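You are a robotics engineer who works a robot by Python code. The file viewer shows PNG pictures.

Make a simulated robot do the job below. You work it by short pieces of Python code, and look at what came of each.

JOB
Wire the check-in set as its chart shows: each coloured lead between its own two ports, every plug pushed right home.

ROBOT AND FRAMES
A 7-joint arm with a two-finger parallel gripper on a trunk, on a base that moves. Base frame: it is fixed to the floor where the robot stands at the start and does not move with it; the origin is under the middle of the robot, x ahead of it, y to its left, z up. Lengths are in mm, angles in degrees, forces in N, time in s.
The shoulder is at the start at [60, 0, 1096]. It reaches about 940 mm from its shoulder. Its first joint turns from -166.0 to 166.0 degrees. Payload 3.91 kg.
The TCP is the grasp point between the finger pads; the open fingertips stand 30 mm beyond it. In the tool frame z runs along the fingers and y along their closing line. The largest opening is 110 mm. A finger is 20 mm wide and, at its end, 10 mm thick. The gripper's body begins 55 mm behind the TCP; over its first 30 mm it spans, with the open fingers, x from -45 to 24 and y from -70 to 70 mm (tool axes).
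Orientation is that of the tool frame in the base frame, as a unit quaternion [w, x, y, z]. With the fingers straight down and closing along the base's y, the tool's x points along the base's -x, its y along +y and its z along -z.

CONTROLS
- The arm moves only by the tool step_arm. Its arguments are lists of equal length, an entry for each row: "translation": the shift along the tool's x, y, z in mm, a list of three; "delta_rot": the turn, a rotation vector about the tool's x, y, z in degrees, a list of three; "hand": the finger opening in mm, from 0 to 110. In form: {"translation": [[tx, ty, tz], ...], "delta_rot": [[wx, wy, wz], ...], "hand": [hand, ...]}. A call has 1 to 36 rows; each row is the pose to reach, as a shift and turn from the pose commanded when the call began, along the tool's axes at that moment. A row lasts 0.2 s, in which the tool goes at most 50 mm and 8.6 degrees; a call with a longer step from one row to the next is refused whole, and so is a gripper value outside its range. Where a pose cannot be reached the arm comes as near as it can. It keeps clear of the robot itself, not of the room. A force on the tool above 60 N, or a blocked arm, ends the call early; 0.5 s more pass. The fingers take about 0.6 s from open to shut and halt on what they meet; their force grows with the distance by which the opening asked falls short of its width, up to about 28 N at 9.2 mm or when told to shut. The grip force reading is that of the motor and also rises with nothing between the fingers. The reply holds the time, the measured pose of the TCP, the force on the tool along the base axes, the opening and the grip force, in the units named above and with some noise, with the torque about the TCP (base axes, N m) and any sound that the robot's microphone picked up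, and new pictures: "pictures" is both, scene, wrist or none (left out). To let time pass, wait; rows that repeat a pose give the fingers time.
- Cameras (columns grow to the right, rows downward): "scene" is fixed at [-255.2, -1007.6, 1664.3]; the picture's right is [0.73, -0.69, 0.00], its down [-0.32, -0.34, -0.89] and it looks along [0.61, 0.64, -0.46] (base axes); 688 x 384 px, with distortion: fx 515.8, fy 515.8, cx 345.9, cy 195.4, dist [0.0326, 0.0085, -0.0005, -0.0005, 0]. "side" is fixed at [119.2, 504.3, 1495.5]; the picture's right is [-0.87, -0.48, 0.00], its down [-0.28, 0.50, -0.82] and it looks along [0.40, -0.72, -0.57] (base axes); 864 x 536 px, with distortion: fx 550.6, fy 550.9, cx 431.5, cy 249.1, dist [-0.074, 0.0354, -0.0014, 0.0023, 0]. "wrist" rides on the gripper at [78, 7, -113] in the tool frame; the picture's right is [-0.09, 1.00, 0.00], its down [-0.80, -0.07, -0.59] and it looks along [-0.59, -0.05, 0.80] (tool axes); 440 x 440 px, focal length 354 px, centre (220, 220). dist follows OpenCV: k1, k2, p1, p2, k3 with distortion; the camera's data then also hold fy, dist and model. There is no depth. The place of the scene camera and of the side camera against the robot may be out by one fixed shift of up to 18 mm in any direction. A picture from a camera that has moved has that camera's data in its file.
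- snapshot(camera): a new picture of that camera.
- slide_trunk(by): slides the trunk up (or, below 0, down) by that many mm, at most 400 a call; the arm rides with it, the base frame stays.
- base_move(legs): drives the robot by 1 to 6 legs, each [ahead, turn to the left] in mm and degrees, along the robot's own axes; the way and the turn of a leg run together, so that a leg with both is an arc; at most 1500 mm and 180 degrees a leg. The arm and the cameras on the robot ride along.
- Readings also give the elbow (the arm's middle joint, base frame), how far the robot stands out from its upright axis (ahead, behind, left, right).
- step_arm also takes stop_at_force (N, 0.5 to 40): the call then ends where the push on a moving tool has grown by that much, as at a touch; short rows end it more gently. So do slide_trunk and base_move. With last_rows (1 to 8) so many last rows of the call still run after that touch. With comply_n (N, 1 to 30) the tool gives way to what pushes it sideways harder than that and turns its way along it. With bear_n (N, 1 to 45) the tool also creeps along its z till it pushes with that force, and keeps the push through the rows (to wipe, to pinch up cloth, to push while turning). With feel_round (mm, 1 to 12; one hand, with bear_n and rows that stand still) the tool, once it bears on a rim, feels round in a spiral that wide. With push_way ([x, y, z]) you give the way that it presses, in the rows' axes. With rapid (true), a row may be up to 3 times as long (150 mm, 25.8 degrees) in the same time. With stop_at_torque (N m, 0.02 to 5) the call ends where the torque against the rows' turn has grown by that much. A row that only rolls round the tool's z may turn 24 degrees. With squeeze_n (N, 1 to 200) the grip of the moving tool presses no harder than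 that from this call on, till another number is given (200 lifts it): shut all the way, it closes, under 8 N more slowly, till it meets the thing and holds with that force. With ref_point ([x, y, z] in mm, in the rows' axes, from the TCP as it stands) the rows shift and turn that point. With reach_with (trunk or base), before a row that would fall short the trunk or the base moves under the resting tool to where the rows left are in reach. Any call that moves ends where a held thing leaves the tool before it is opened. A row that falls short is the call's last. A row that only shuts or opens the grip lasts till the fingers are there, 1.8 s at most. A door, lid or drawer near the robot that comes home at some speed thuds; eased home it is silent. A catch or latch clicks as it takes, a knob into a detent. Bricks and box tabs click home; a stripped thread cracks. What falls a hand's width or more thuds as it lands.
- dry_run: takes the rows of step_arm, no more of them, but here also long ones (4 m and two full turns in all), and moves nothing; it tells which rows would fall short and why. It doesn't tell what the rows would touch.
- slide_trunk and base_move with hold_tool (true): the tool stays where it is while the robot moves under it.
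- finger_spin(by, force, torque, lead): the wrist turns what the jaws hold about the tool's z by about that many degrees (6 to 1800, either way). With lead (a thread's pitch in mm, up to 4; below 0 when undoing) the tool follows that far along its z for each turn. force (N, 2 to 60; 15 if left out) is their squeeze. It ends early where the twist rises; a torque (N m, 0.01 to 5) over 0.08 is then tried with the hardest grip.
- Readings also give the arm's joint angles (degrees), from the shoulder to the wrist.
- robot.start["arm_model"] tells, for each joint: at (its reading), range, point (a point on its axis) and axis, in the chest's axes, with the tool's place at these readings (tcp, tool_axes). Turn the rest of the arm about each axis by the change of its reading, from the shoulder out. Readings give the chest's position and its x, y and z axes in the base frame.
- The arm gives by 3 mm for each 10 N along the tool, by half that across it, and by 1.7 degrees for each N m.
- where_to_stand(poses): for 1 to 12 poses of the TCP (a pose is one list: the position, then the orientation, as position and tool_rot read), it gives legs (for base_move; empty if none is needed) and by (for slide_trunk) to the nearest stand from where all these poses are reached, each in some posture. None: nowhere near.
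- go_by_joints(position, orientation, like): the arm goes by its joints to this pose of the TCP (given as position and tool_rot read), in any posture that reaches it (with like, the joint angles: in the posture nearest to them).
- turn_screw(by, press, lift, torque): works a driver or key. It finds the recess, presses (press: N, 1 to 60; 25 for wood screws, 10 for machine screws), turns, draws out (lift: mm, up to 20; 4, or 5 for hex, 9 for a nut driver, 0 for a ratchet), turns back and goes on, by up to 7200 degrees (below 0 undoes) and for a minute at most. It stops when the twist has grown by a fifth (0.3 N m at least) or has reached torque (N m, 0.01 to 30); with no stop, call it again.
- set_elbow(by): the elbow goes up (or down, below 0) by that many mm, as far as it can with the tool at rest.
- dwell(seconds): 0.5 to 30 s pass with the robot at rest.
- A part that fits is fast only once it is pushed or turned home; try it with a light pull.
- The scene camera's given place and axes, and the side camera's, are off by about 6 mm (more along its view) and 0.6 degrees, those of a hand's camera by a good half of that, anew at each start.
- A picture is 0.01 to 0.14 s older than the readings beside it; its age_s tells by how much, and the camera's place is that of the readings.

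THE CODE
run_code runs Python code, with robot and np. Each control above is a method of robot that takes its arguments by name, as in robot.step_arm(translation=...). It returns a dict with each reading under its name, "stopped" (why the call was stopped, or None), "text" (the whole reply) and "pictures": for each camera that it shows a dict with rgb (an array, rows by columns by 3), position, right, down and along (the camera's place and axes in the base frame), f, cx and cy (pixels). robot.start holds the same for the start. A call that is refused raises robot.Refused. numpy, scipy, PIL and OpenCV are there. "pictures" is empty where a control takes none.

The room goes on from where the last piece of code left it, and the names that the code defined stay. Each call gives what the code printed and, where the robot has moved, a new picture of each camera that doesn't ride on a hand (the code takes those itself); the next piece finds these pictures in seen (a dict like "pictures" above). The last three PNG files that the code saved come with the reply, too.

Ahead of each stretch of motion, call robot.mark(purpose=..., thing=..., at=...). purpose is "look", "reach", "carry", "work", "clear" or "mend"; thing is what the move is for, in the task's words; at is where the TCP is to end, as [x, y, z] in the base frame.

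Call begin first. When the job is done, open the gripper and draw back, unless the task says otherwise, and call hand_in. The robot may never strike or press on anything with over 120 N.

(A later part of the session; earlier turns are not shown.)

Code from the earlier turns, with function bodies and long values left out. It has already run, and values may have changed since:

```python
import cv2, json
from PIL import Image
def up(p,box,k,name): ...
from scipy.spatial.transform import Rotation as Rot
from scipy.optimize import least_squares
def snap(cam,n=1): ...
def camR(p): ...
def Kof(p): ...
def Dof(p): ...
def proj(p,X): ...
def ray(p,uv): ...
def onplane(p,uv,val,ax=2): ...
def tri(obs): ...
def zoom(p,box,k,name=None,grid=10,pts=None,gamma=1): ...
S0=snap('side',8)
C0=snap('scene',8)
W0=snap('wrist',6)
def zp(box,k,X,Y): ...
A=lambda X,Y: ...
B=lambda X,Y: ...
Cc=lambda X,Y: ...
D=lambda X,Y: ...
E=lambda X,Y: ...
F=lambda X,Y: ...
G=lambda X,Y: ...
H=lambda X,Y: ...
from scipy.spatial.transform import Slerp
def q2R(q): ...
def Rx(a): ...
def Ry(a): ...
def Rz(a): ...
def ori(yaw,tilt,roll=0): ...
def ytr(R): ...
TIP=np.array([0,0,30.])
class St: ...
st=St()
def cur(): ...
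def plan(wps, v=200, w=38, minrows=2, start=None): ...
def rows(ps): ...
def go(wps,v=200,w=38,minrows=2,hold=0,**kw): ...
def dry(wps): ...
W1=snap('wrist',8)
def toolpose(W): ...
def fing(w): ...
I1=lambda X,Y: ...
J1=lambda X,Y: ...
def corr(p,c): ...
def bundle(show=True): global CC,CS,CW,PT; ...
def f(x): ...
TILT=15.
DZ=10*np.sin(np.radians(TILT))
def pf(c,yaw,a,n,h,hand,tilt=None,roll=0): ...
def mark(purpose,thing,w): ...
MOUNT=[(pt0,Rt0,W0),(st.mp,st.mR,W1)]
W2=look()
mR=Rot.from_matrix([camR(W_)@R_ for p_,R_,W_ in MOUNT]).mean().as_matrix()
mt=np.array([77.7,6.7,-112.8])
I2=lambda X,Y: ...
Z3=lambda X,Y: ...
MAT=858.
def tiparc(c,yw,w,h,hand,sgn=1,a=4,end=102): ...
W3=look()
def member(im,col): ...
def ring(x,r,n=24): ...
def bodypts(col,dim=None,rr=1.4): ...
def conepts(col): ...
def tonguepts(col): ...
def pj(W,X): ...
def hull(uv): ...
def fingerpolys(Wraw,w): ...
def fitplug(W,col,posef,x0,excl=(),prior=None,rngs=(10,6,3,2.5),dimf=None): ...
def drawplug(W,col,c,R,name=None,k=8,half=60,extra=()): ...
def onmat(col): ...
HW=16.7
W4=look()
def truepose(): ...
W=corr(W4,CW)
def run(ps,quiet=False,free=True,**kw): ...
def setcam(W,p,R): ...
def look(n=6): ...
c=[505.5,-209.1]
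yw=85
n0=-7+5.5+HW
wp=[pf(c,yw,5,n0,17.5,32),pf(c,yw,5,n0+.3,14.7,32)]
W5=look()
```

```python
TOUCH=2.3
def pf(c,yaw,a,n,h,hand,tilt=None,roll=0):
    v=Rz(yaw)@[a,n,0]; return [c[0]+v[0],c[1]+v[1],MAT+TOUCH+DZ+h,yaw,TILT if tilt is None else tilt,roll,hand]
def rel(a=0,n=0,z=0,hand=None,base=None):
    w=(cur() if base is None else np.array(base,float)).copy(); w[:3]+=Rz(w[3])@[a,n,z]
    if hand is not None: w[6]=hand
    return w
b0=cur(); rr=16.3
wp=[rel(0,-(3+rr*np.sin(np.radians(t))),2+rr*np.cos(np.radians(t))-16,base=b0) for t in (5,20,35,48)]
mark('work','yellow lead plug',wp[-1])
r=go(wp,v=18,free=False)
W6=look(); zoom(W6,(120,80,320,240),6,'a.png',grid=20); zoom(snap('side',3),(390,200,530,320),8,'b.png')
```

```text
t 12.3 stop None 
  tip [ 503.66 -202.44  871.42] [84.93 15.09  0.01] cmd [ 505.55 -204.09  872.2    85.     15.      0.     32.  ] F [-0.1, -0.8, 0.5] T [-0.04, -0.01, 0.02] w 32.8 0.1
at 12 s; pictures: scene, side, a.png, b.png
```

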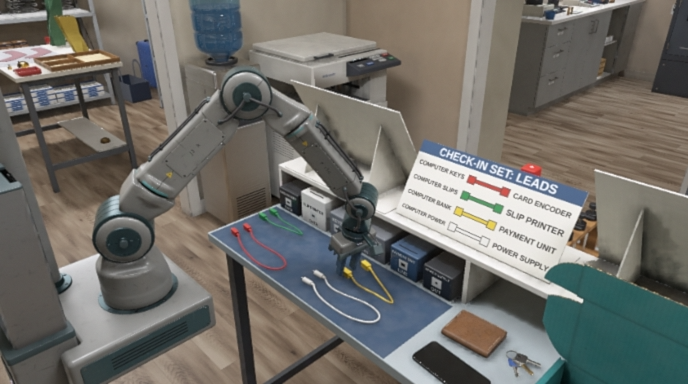

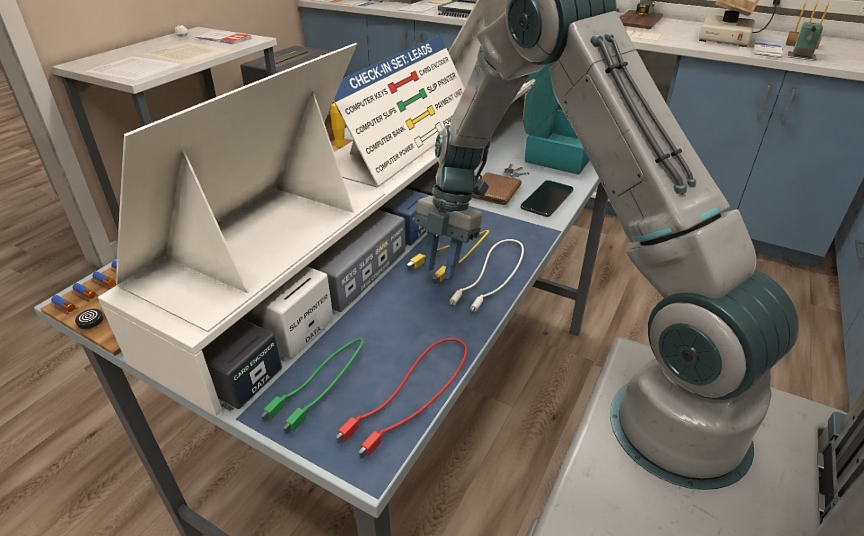

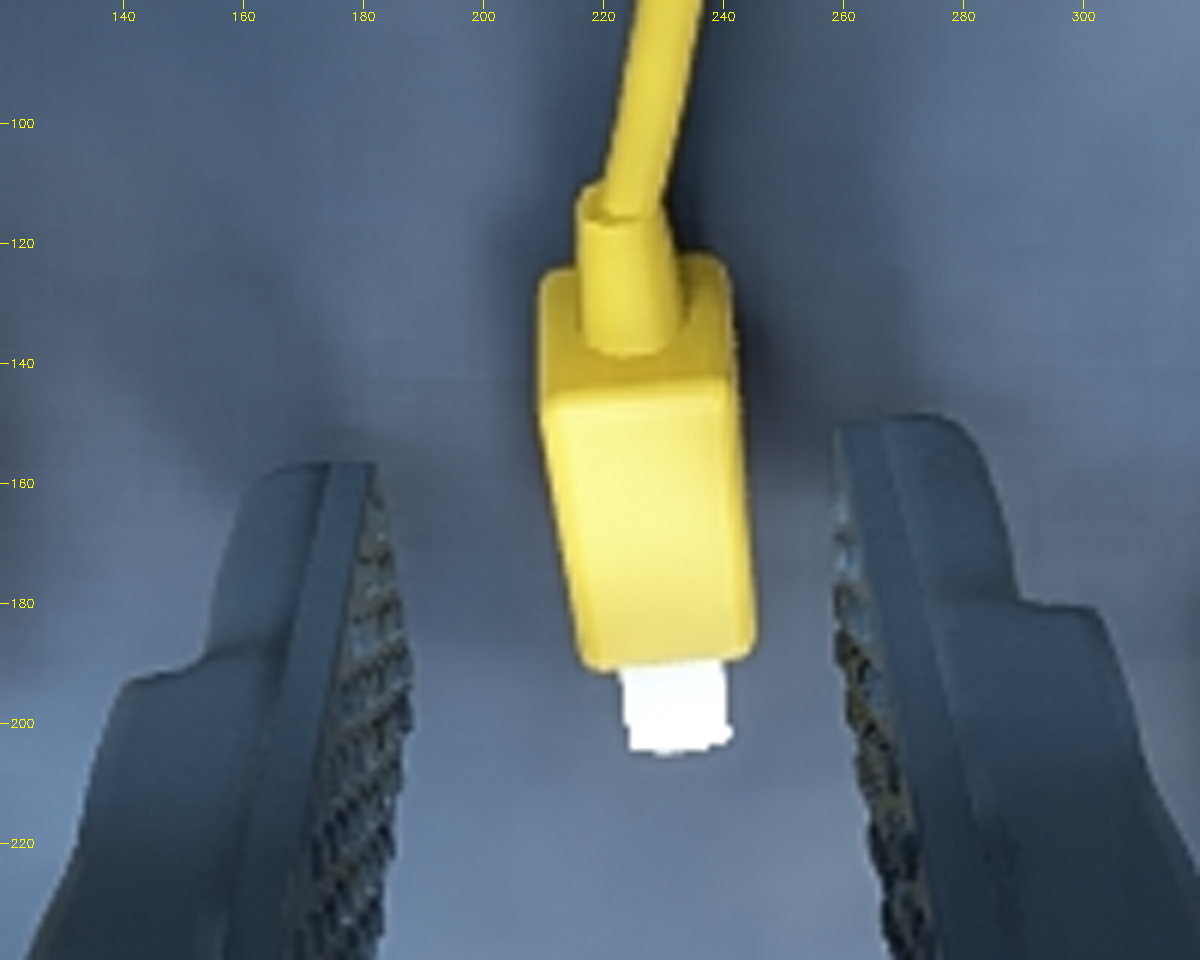

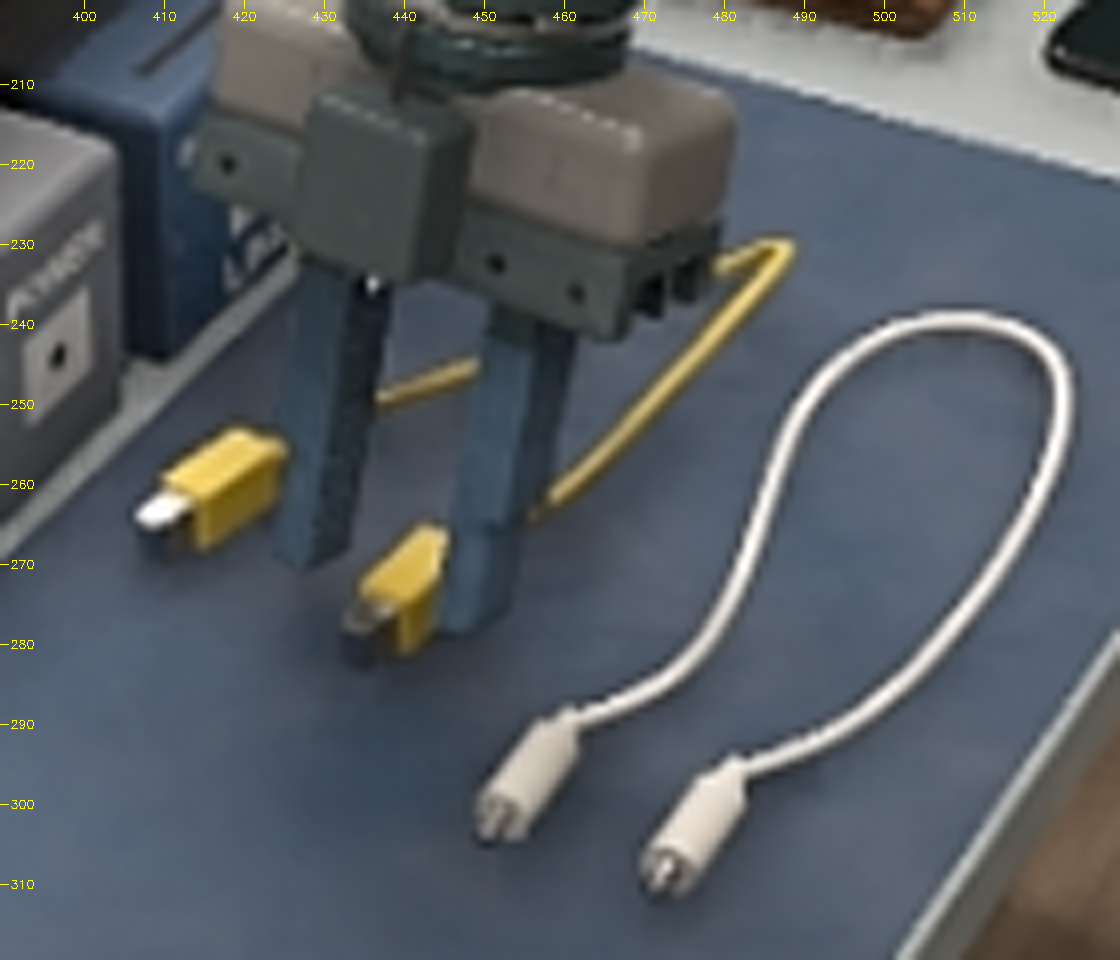

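```python
from scipy.ndimage import distance_transform_edt
from scipy.interpolate import CubicSpline
from scipy.spatial import cKDTree
def cmask(im,col):
    f=im.astype(float);R,G,B=f[...,0],f[...,1],f[...,2]
    return {'y':((R+G)/2-B>35)&(G>.75*R),'g':(G-B>12)&(G-R>25),'r':(R-G>50)&(R-B>50),'w':(R>190)&(G>190)}[col]
def fitcable(col,pics,ctrl,zmin=860):
    ctrl=np.array(ctrl,float); t=np.linspace(0,1,len(ctrl)); tt=np.linspace(0,1,120); data=[]
    for P in pics:
        m=cmask(P['rgb'],col); dt=distance_transform_edt(m); sk=(dt>=cv2.dilate(dt.astype(np.float32),np.ones((3,3)))-.5)&m
        data.append((P,cKDTree(np.argwhere(sk)[:,::-1].astype(float))))
    def f(x):
        cc=np.vstack([ctrl[:1],x.reshape(-1,3),ctrl[-1:]]); X=CubicSpline(t,cc)(tt); r=[]
        for P,T in data:
            uv=pj(P,X); d,i=T.query(uv); h,w=P['rgb'].shape[:2]; ok=(uv[:,0]>0)&(uv[:,0]<w)&(uv[:,1]>0)&(uv[:,1]<(255 if w==440 else h))
            r.append(d*ok*(.5 if w==440 else 1))
        r.append(np.diff(cc,3,axis=0).ravel()*.08); r.append(np.diff(np.linalg.norm(np.diff(cc,axis=0),axis=1))*.2); r.append(np.minimum(0,X[:,2]-zmin))
        return np.concatenate(r)
    r=least_squares(f,ctrl[1:-1].ravel(),loss='soft_l1',diff_step=3e-4); cc=np.vstack([ctrl[:1],r.x.reshape(-1,3),ctrl[-1:]]); X=CubicSpline(t,cc)(tt)
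    print(col,'cost',r.cost,'len',np.linalg.norm(np.diff(X,axis=0),axis=1).sum()); print(cc.round(0).T); return X
Sx,Cx=corr(S0,CS),corr(C0,CC)
Xy=fitcable('y',[Sx,Cx,corr(W0,CW),corr(W1,CW),corr(W2,CW)],[[516,-237,866],[502,-270,866],[490,-305,875],[478,-340,885],[482,-372,880],[505,-355,865],[525,-315,862],[542,-280,862],[556,-244,866]])
init=[onplane(Sx,q,866) for q in [(306,406),(325,391),(343,369),(356,350),(360,339),(342,346),(323,362),(304,383),(285,395)]]
Xg=fitcable('g',[Sx,Cx],init)
init=[onplane(Sx,q,864) for q in [(383,430),(412,416),(438,396),(458,372),(466,348),(450,339),(428,348),(411,368),(397,390),(381,407),(360,416)]]
Xr=fitcable('r',[Sx,Cx],init)
free6=lambda x:(np.array(x[:3]),Rz(x[3])@Ry(x[4])@Rx(x[5]))
ims=[]
for Wr in (W1,W2,W3):
    x,e,n=fitplug(corr(Wr,CW),'y',free6,[560.3,-220,867,82,0,90],fingerpolys(Wr,33) if Wr is not W1 else ()); print(x,e,n); ims.append(drawplug(corr(Wr,CW),'y',*free6(x),k=4))
Image.fromarray(np.hstack(ims)).save('a.png')
zoom(W6,(0,0,440,300),3,'b.png',grid=20); zoom(snap('scene',3),(290,230,420,330),8,'c.png')
```

```text
y cost 52.29484348675685 len 297.7615343946667
[[ 516.  501.  489.  478.  484.  507.  526.  540.  556.]
 [-237. -270. -305. -341. -367. -354. -316. -279. -244.]
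 [ 866.  865.  874.  886.  875.  862.  861.  866.  866.]]
g cost 407.4847590240928 len 408.1729778676756
[[519. 492. 491. 519. 532. 542. 551. 529. 558.]
 [159. 145. 100.  24.  23.  35.  74. 146. 159.]
 [866. 898. 902. 877. 874. 867. 862. 894. 866.]]
r cost 150.2689260029971 len 372.2219131736666
[[403. 379. 357. 339. 336. 364. 387. 396. 408. 422. 444.]
 [137. 112.  77.  45.  31.  22.  37.  69.  92. 118. 134.]
 [864. 879. 902. 934. 961. 957. 938. 925. 900. 880. 864.]]
[ 563.48 -220.16  863.12   80.5    10.43   86.17] 0.6525250888594201 76
[ 560.11 -220.38  866.45   79.58    1.83   90.42] 0.31247483420740707 102
[ 562.31 -218.15  863.     83.94   -2.29   88.32] 0.3943449064178637 111
at 12 s; pictures: a.png, b.png, c.png
```

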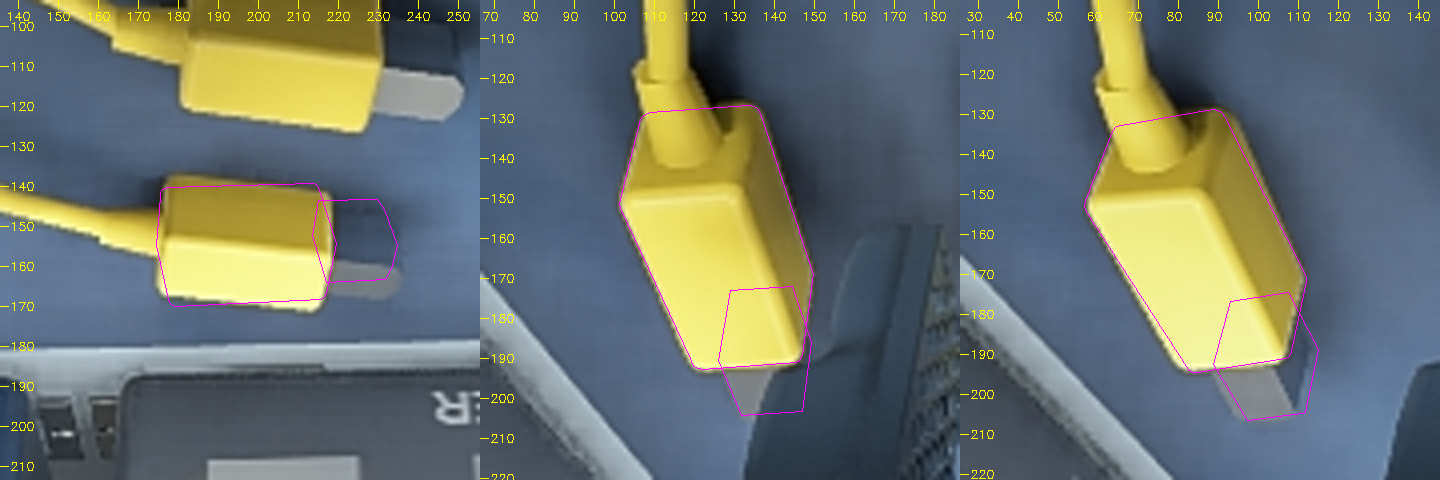

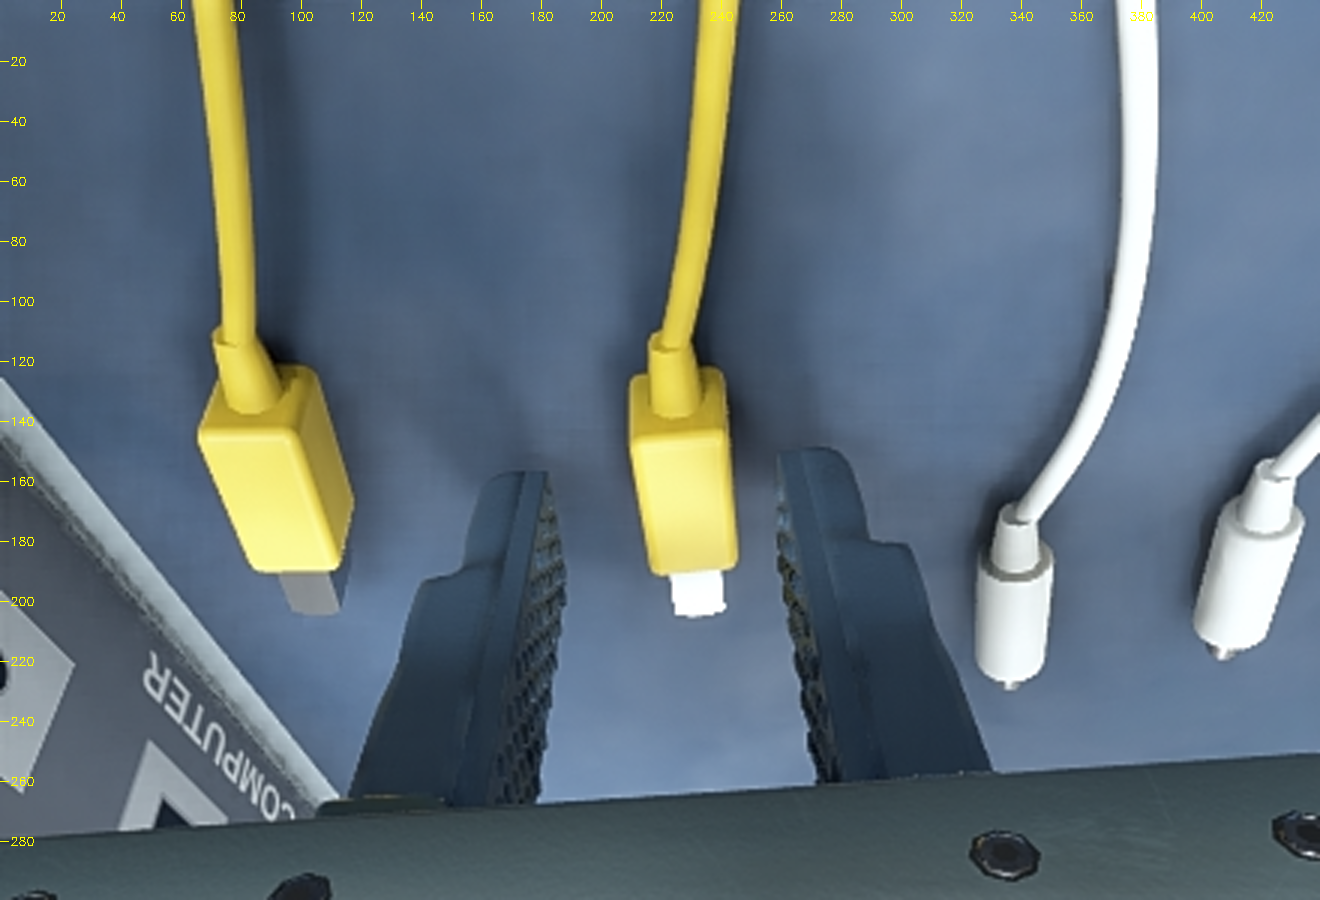

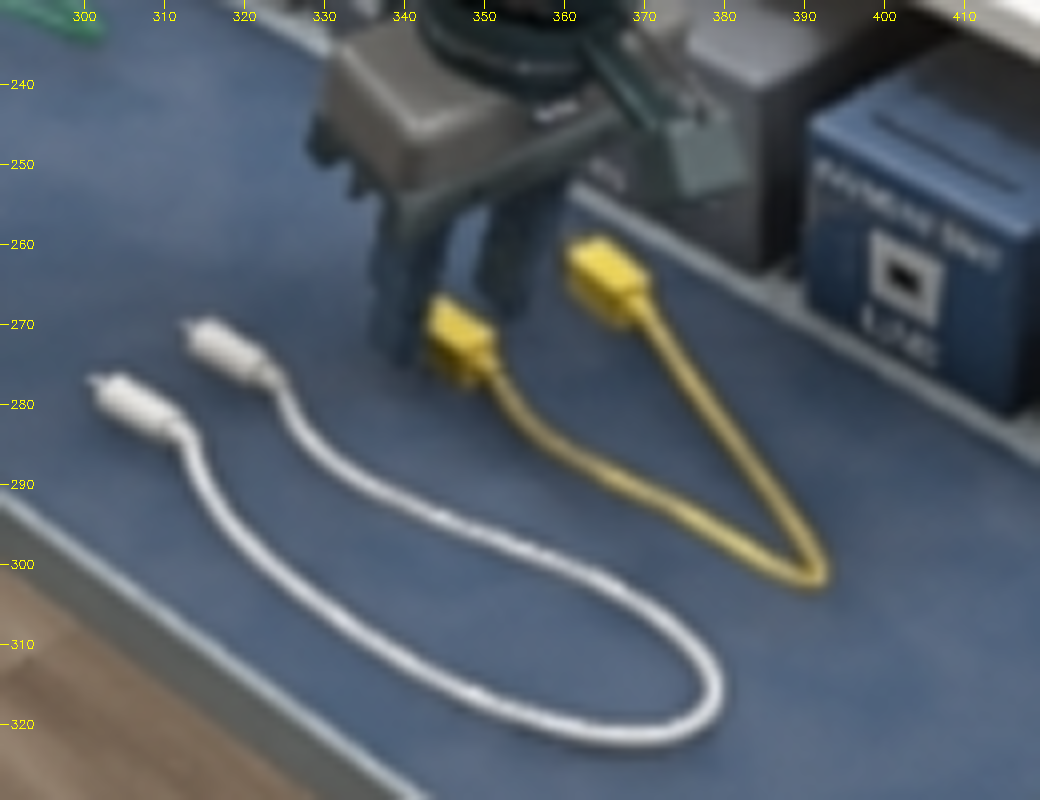

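```python
st.p=st.p+.5*(st.tp-st.p); W6=look()
x,e,n=fitplug(corr(W6,CW),'y',onmat('y'),[502,-209,85,90],fingerpolys(W6,33)); print(x,e,n)
c=x[:2]; yw=85; s=8.5; n0=7-s-HW
wp=[pf(c,yw,6,-9,19.5,32),pf(c,yw,6,n0-.7,19.5,32),pf(c,yw,6,n0-.7,13.8,32)]
mark('work','yellow lead plug',wp[-1])
r=go(wp,v=25,free=False)
W7=look(); zoom(W7,(150,80,350,240),6,'a.png',grid=20)
```

```text
[ 501.79 -207.38   86.53   91.78] 0.16966590685734673 111
t 14.1 stop None 
  tip [ 520.12 -202.42  878.93] [84.84 15.08  0.08] cmd [ 521.14 -203.05  876.69   85.     15.      0.     32.  ] F [-1.3, 0.5, 4.7] T [0.02, 0.12, -0.03] w 33.0 0.6
at 14 s; pictures: scene, side, a.png
```

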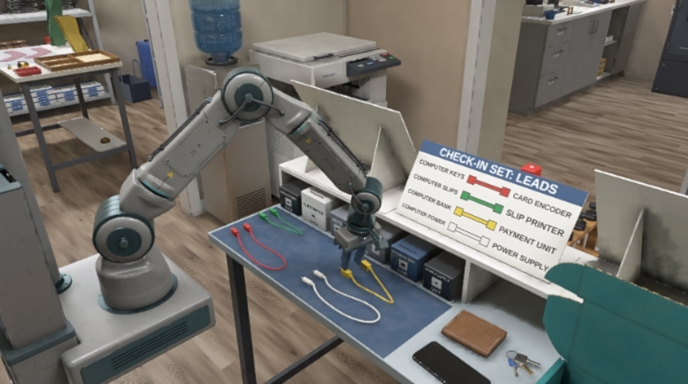

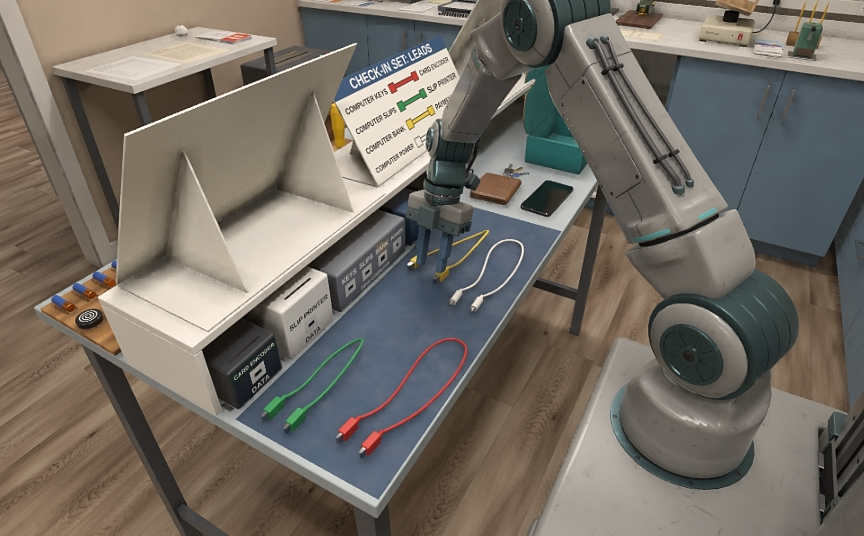

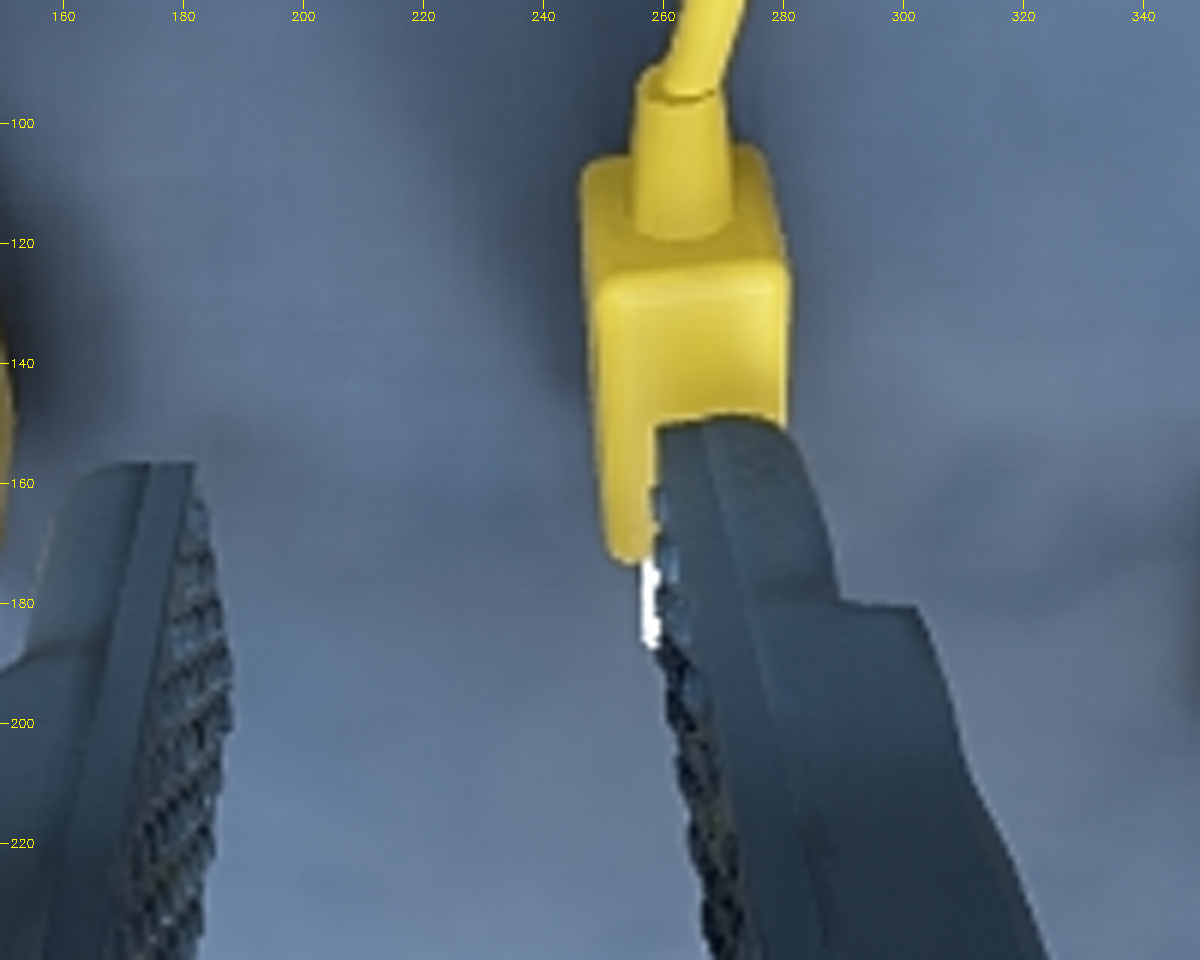

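```python
b0=cur(); s=9.7
def arcpt(phi,s,b0,sgn=1,dz=0,dn=0,hand=None,H=16):
    a=np.radians(phi); return rel(0,sgn*(s-s*np.cos(a)+H*np.sin(a)+dn),s*np.sin(a)+H*np.cos(a)-H+dz,hand,base=b0)
wp=[arcpt(t,s,b0,dn=1.2) for t in (15,32,52)]
mark('work','yellow lead plug',wp[-1])
r=go(wp,v=18,free=False)
W8=look(); zoom(W8,(150,80,350,240),6,'a.png',grid=20); zoom(snap('side',3),(390,200,530,320),8,'b.png')
```

```text
t 15.7 stop None 
  tip [ 502.03 -202.16  881.  ] [84.83 15.05  0.15] cmd [ 503.67 -201.52  878.18   85.     15.      0.     32.  ] F [-2.0, 1.0, 8.1] T [-0.03, 0.14, 0.03] w 33.3 0.7
at 16 s; pictures: scene, side, a.png, b.png
```

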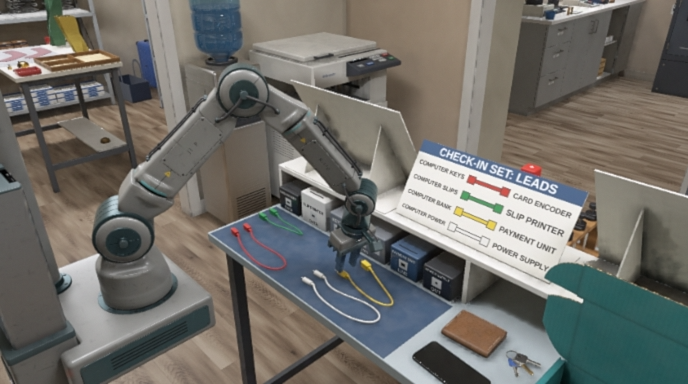

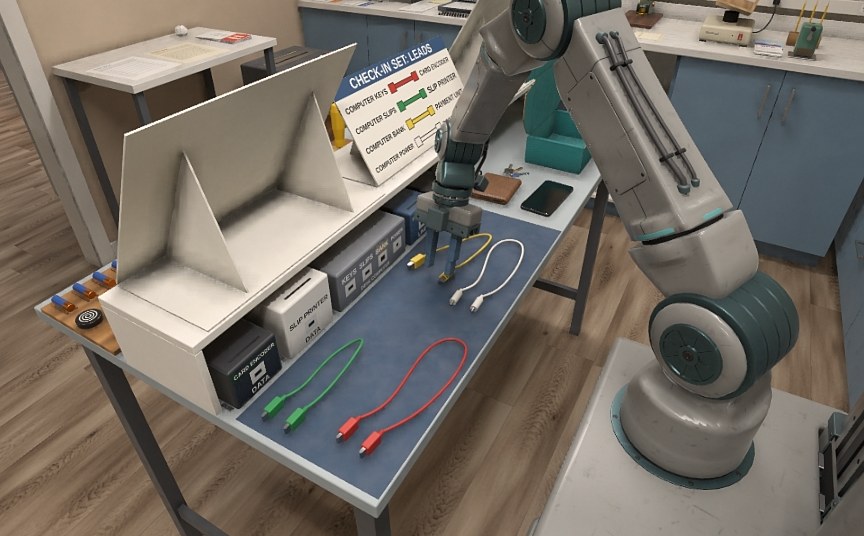

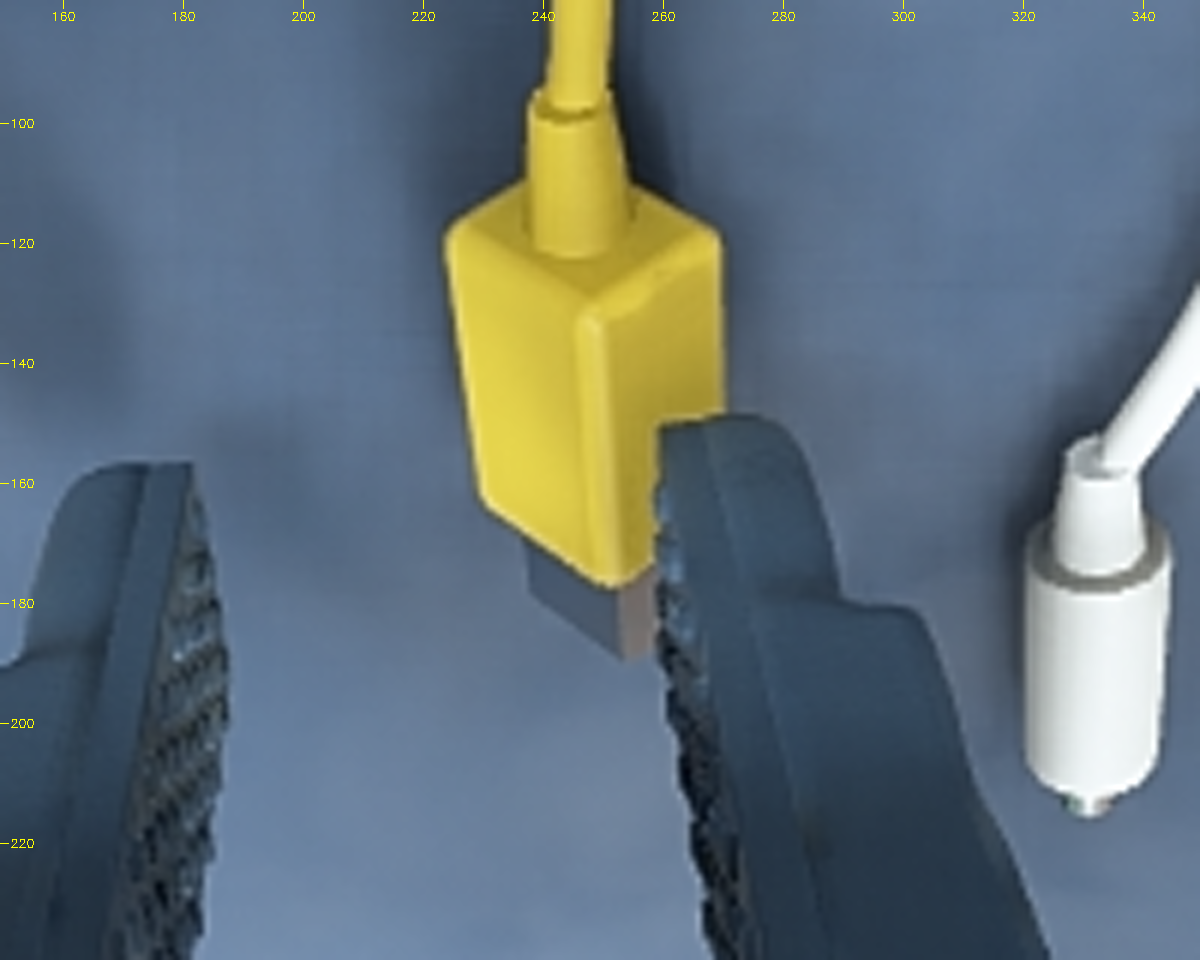

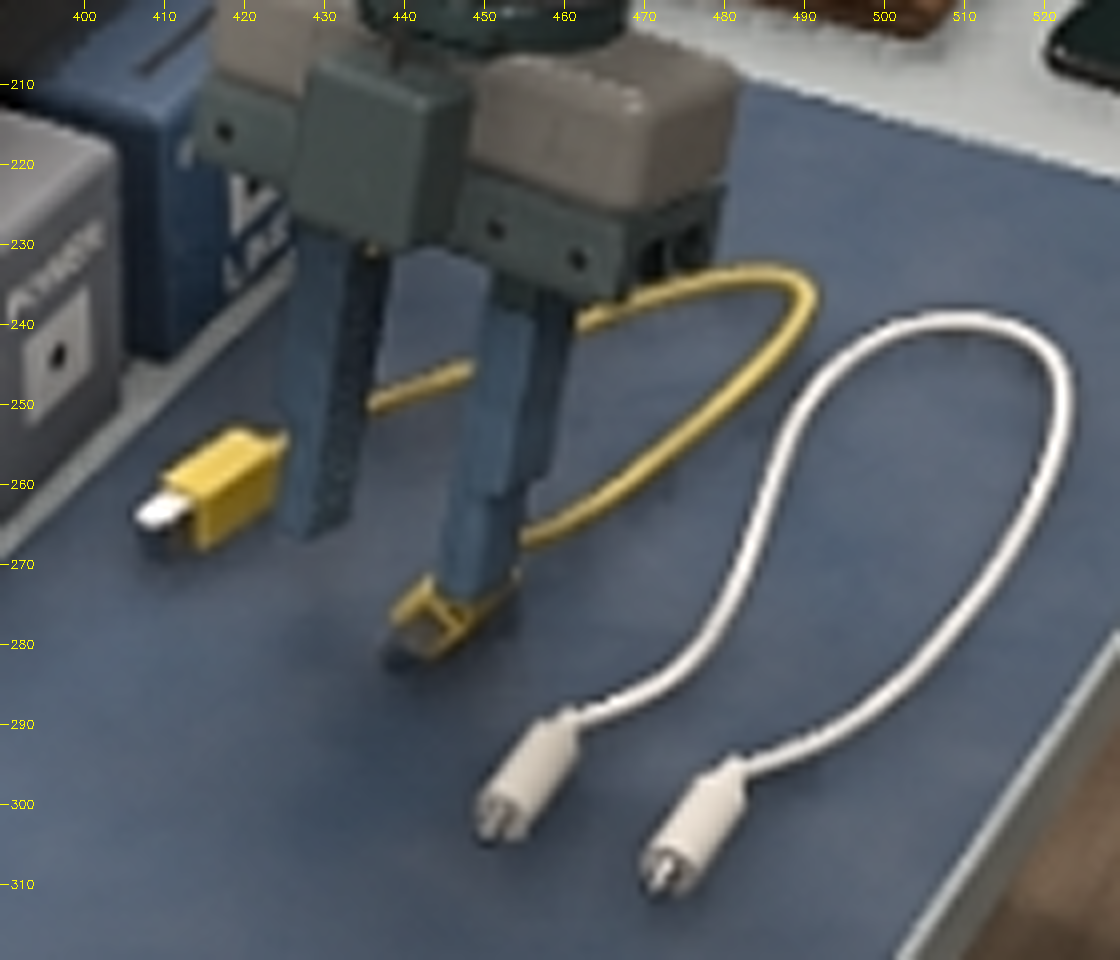

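```python
wp=[arcpt(65,s,b0,dn=.5,dz=.5),arcpt(78,s,b0,dn=0,dz=1.2),arcpt(90,s,b0,dn=-.3,dz=1)]
mark('work','yellow lead plug',wp[-1])
r=go(wp,v=18)
W9=look(); zoom(W9,(150,80,350,240),6,'a.png',grid=20); zoom(snap('side',3),(390,200,530,320),8,'b.png')
```

```text
t 16.9 stop None 
  tip [ 494.15 -200.84  871.45] [84.88 15.05 -0.07] cmd [ 495.84 -200.84  871.39   85.     15.      0.     32.  ] F [-0.2, -0.8, 0.4] T [-0.02, 0.01, 0.0] w 33.0 0.1
at 17 s; pictures: scene, side, a.png, b.png
```

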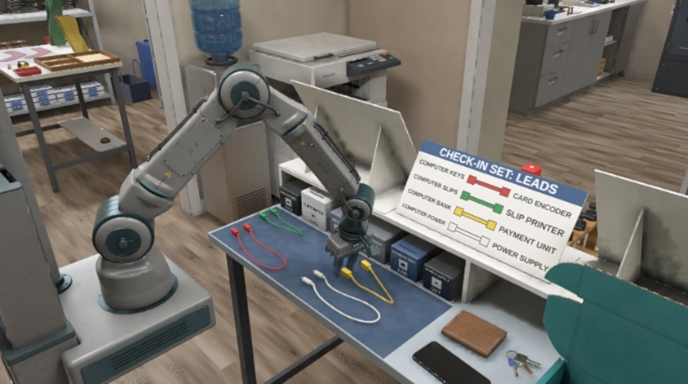

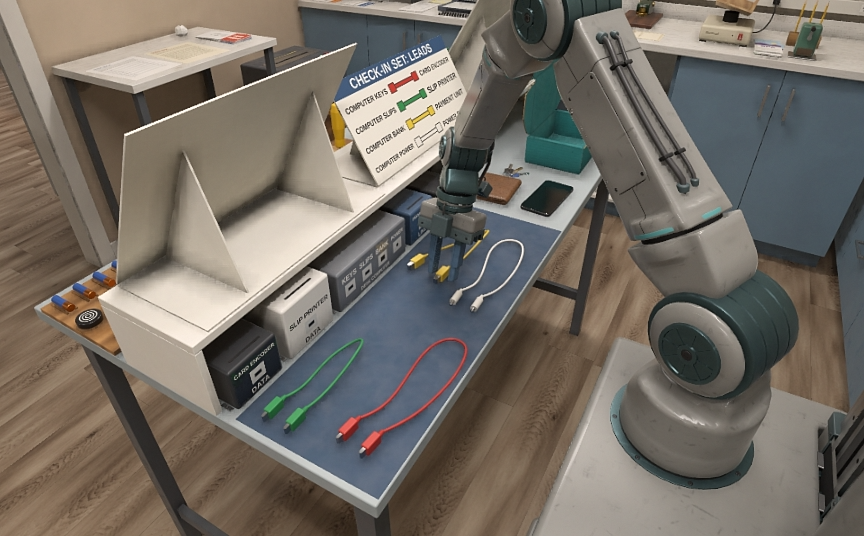

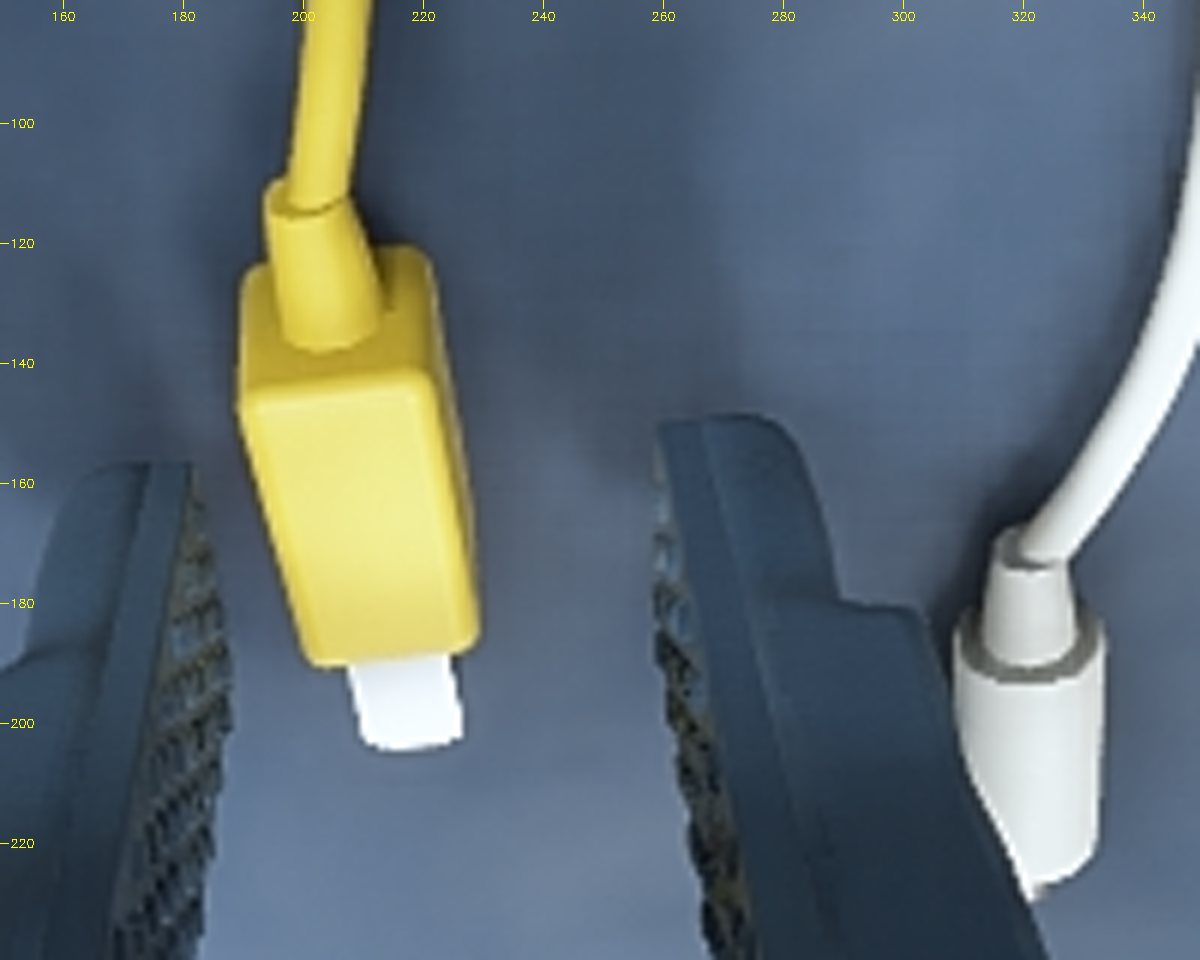

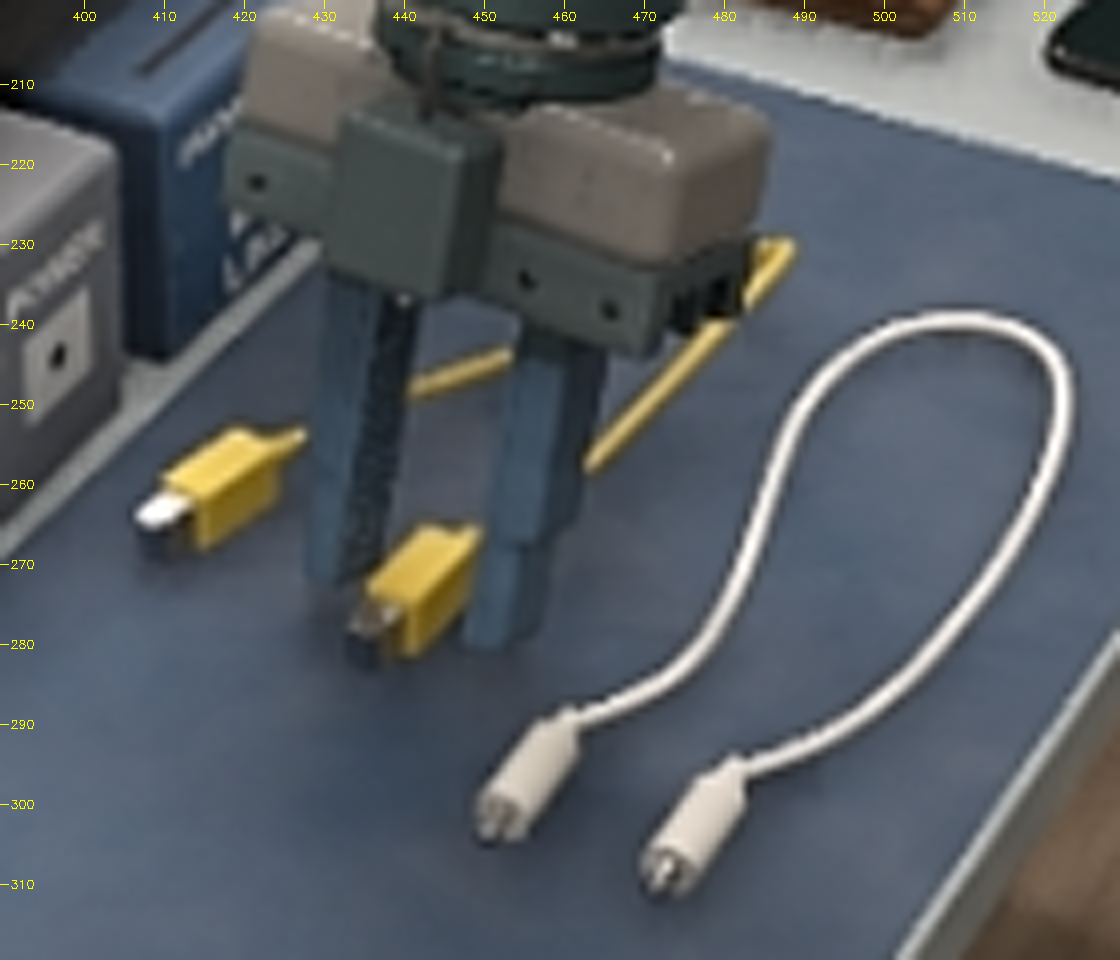

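```python
x,e,n=fitplug(corr(W9,CW),'y',onmat('y'),[501,-208,88,90],fingerpolys(W9,33)); print(x,e,n)
def cw(c,yaw,a,n,h,hand,sgn,psi,hw=None):
    # waypoint from the place of the leading finger's lowest inner corner
    hw=hand/2+.6 if hw is None else hw
    R=ori(yaw,TILT,sgn*psi); q=np.array([c[0],c[1],MAT+TOUCH])+Rz(yaw)@[a,n,h]
    return np.r_[q-R@[10,sgn*hw,0],yaw,TILT,sgn*psi,hand]
c=x[:2]; yw=x[2]; s=6.5; sg=1; a0=-9.5
wp=[cw(c,yw,-6,17,21.5,32,1,2),cw(c,yw,a0,7-s+2,21.5,18,1,9),cw(c,yw,a0,7-s,19,18,1,10),cw(c,yw,a0,7-s,13.8,18,1,10)]
mark('mend','yellow lead plug',wp[-1])
r=go(wp,v=28,free=False)
W10=look(); zoom(W10,(130,80,330,240),6,'a.png',grid=20)
```

```text
[ 500.37 -207.18   87.92   89.53] 0.23791189245548594 113
t 18.5 stop None 
  tip [ 509.28 -207.14  877.29] [88.19 14.93  9.91] cmd [ 509.77 -207.36  874.98   87.92   15.     10.     18.  ] F [1.1, 2.1, 7.3] T [0.06, 0.11, -0.02] w 17.5 0.6
at 19 s; pictures: scene, side, a.png
```

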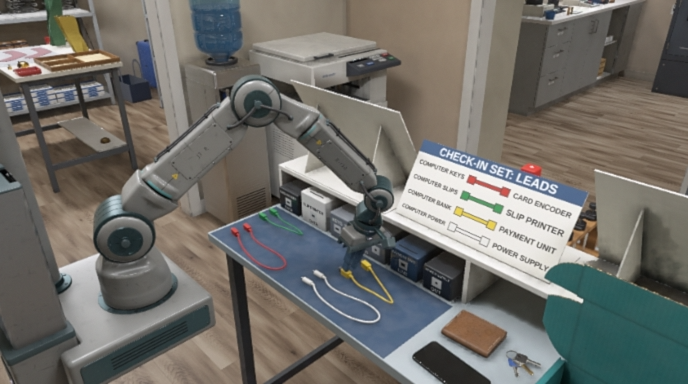

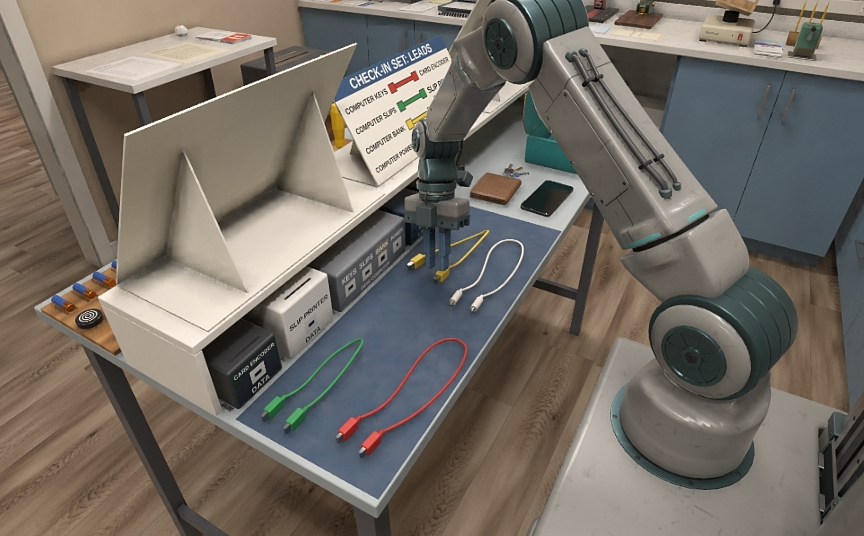

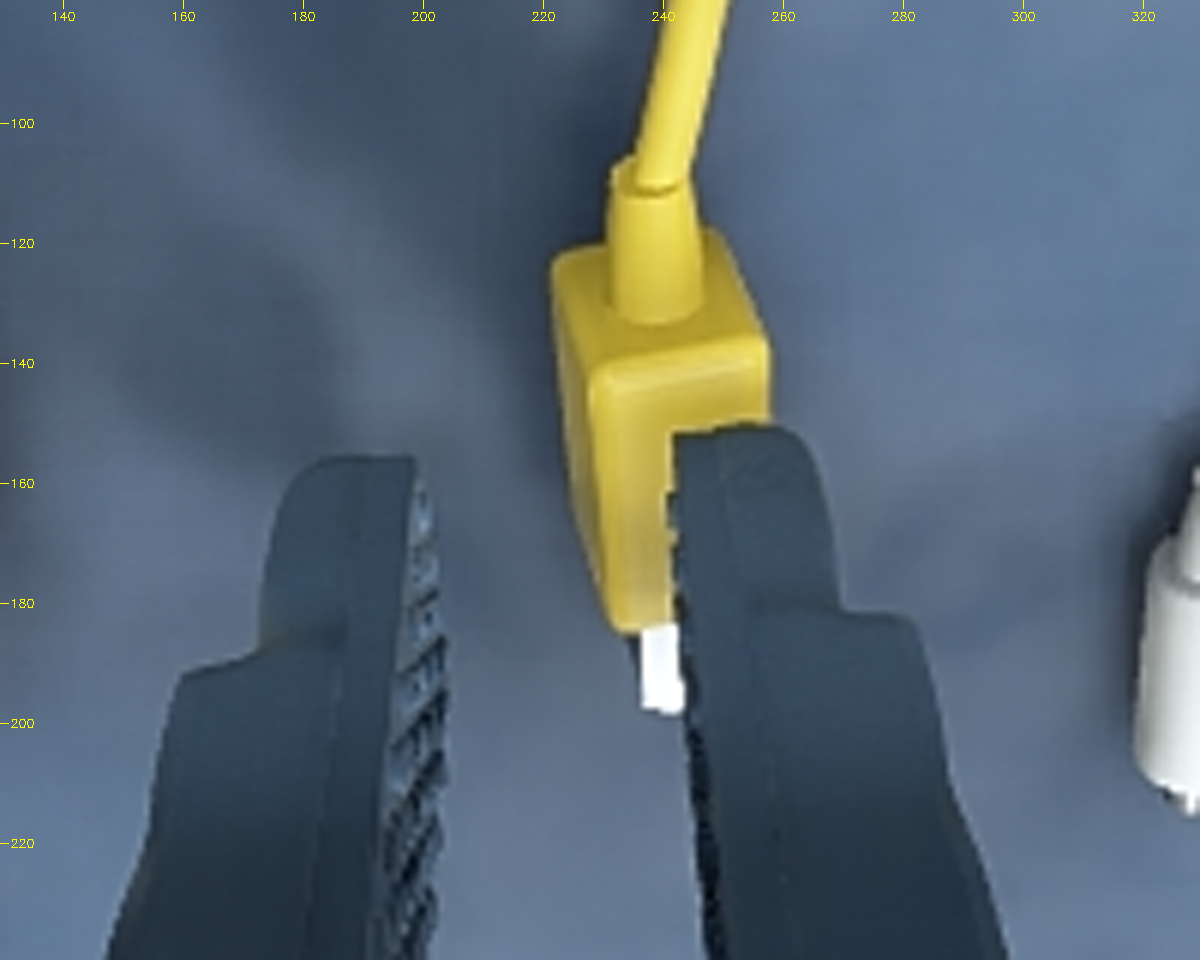

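```python
def arcw(c,yw,a0,W_,s,phi,sg,psi,pre,hand=18,dn=0,H=16):
    # W_: the plug's thin size; pre: radial preload
    r=np.hypot(s,H); t=np.radians(phi)-np.arctan2(s,H)
    n=W_/2+(r-(pre if t>0 else 0))*np.sin(t); h=(r-pre)*np.cos(t) if t>0 else r*np.cos(t)-pre
    return cw(c,yw,a0,sg*(n+dn),h,hand,sg,psi)
s=7.2
wp=[arcw(c,yw,a0,14,s,t,1,10,2.0,dn=1.0) for t in (15,32,48,64)]
mark('mend','yellow lead plug',wp[-1])
r=go(wp,v=20,free=False)
W11=look(); zoom(W11,(130,80,330,240),6,'a.png',grid=20); zoom(snap('side',3),(390,200,530,320),8,'b.png')
```

```text
t 19.9 stop None 
  tip [ 492.43 -206.24  875.48] [87.99 14.8  10.13] cmd [ 492.34 -206.72  873.13   87.92   15.     10.     18.  ] F [0.2, -0.5, 6.2] T [-0.02, 0.0, 0.04] w 17.9 0.8
at 20 s; pictures: scene, side, a.png, b.png
```

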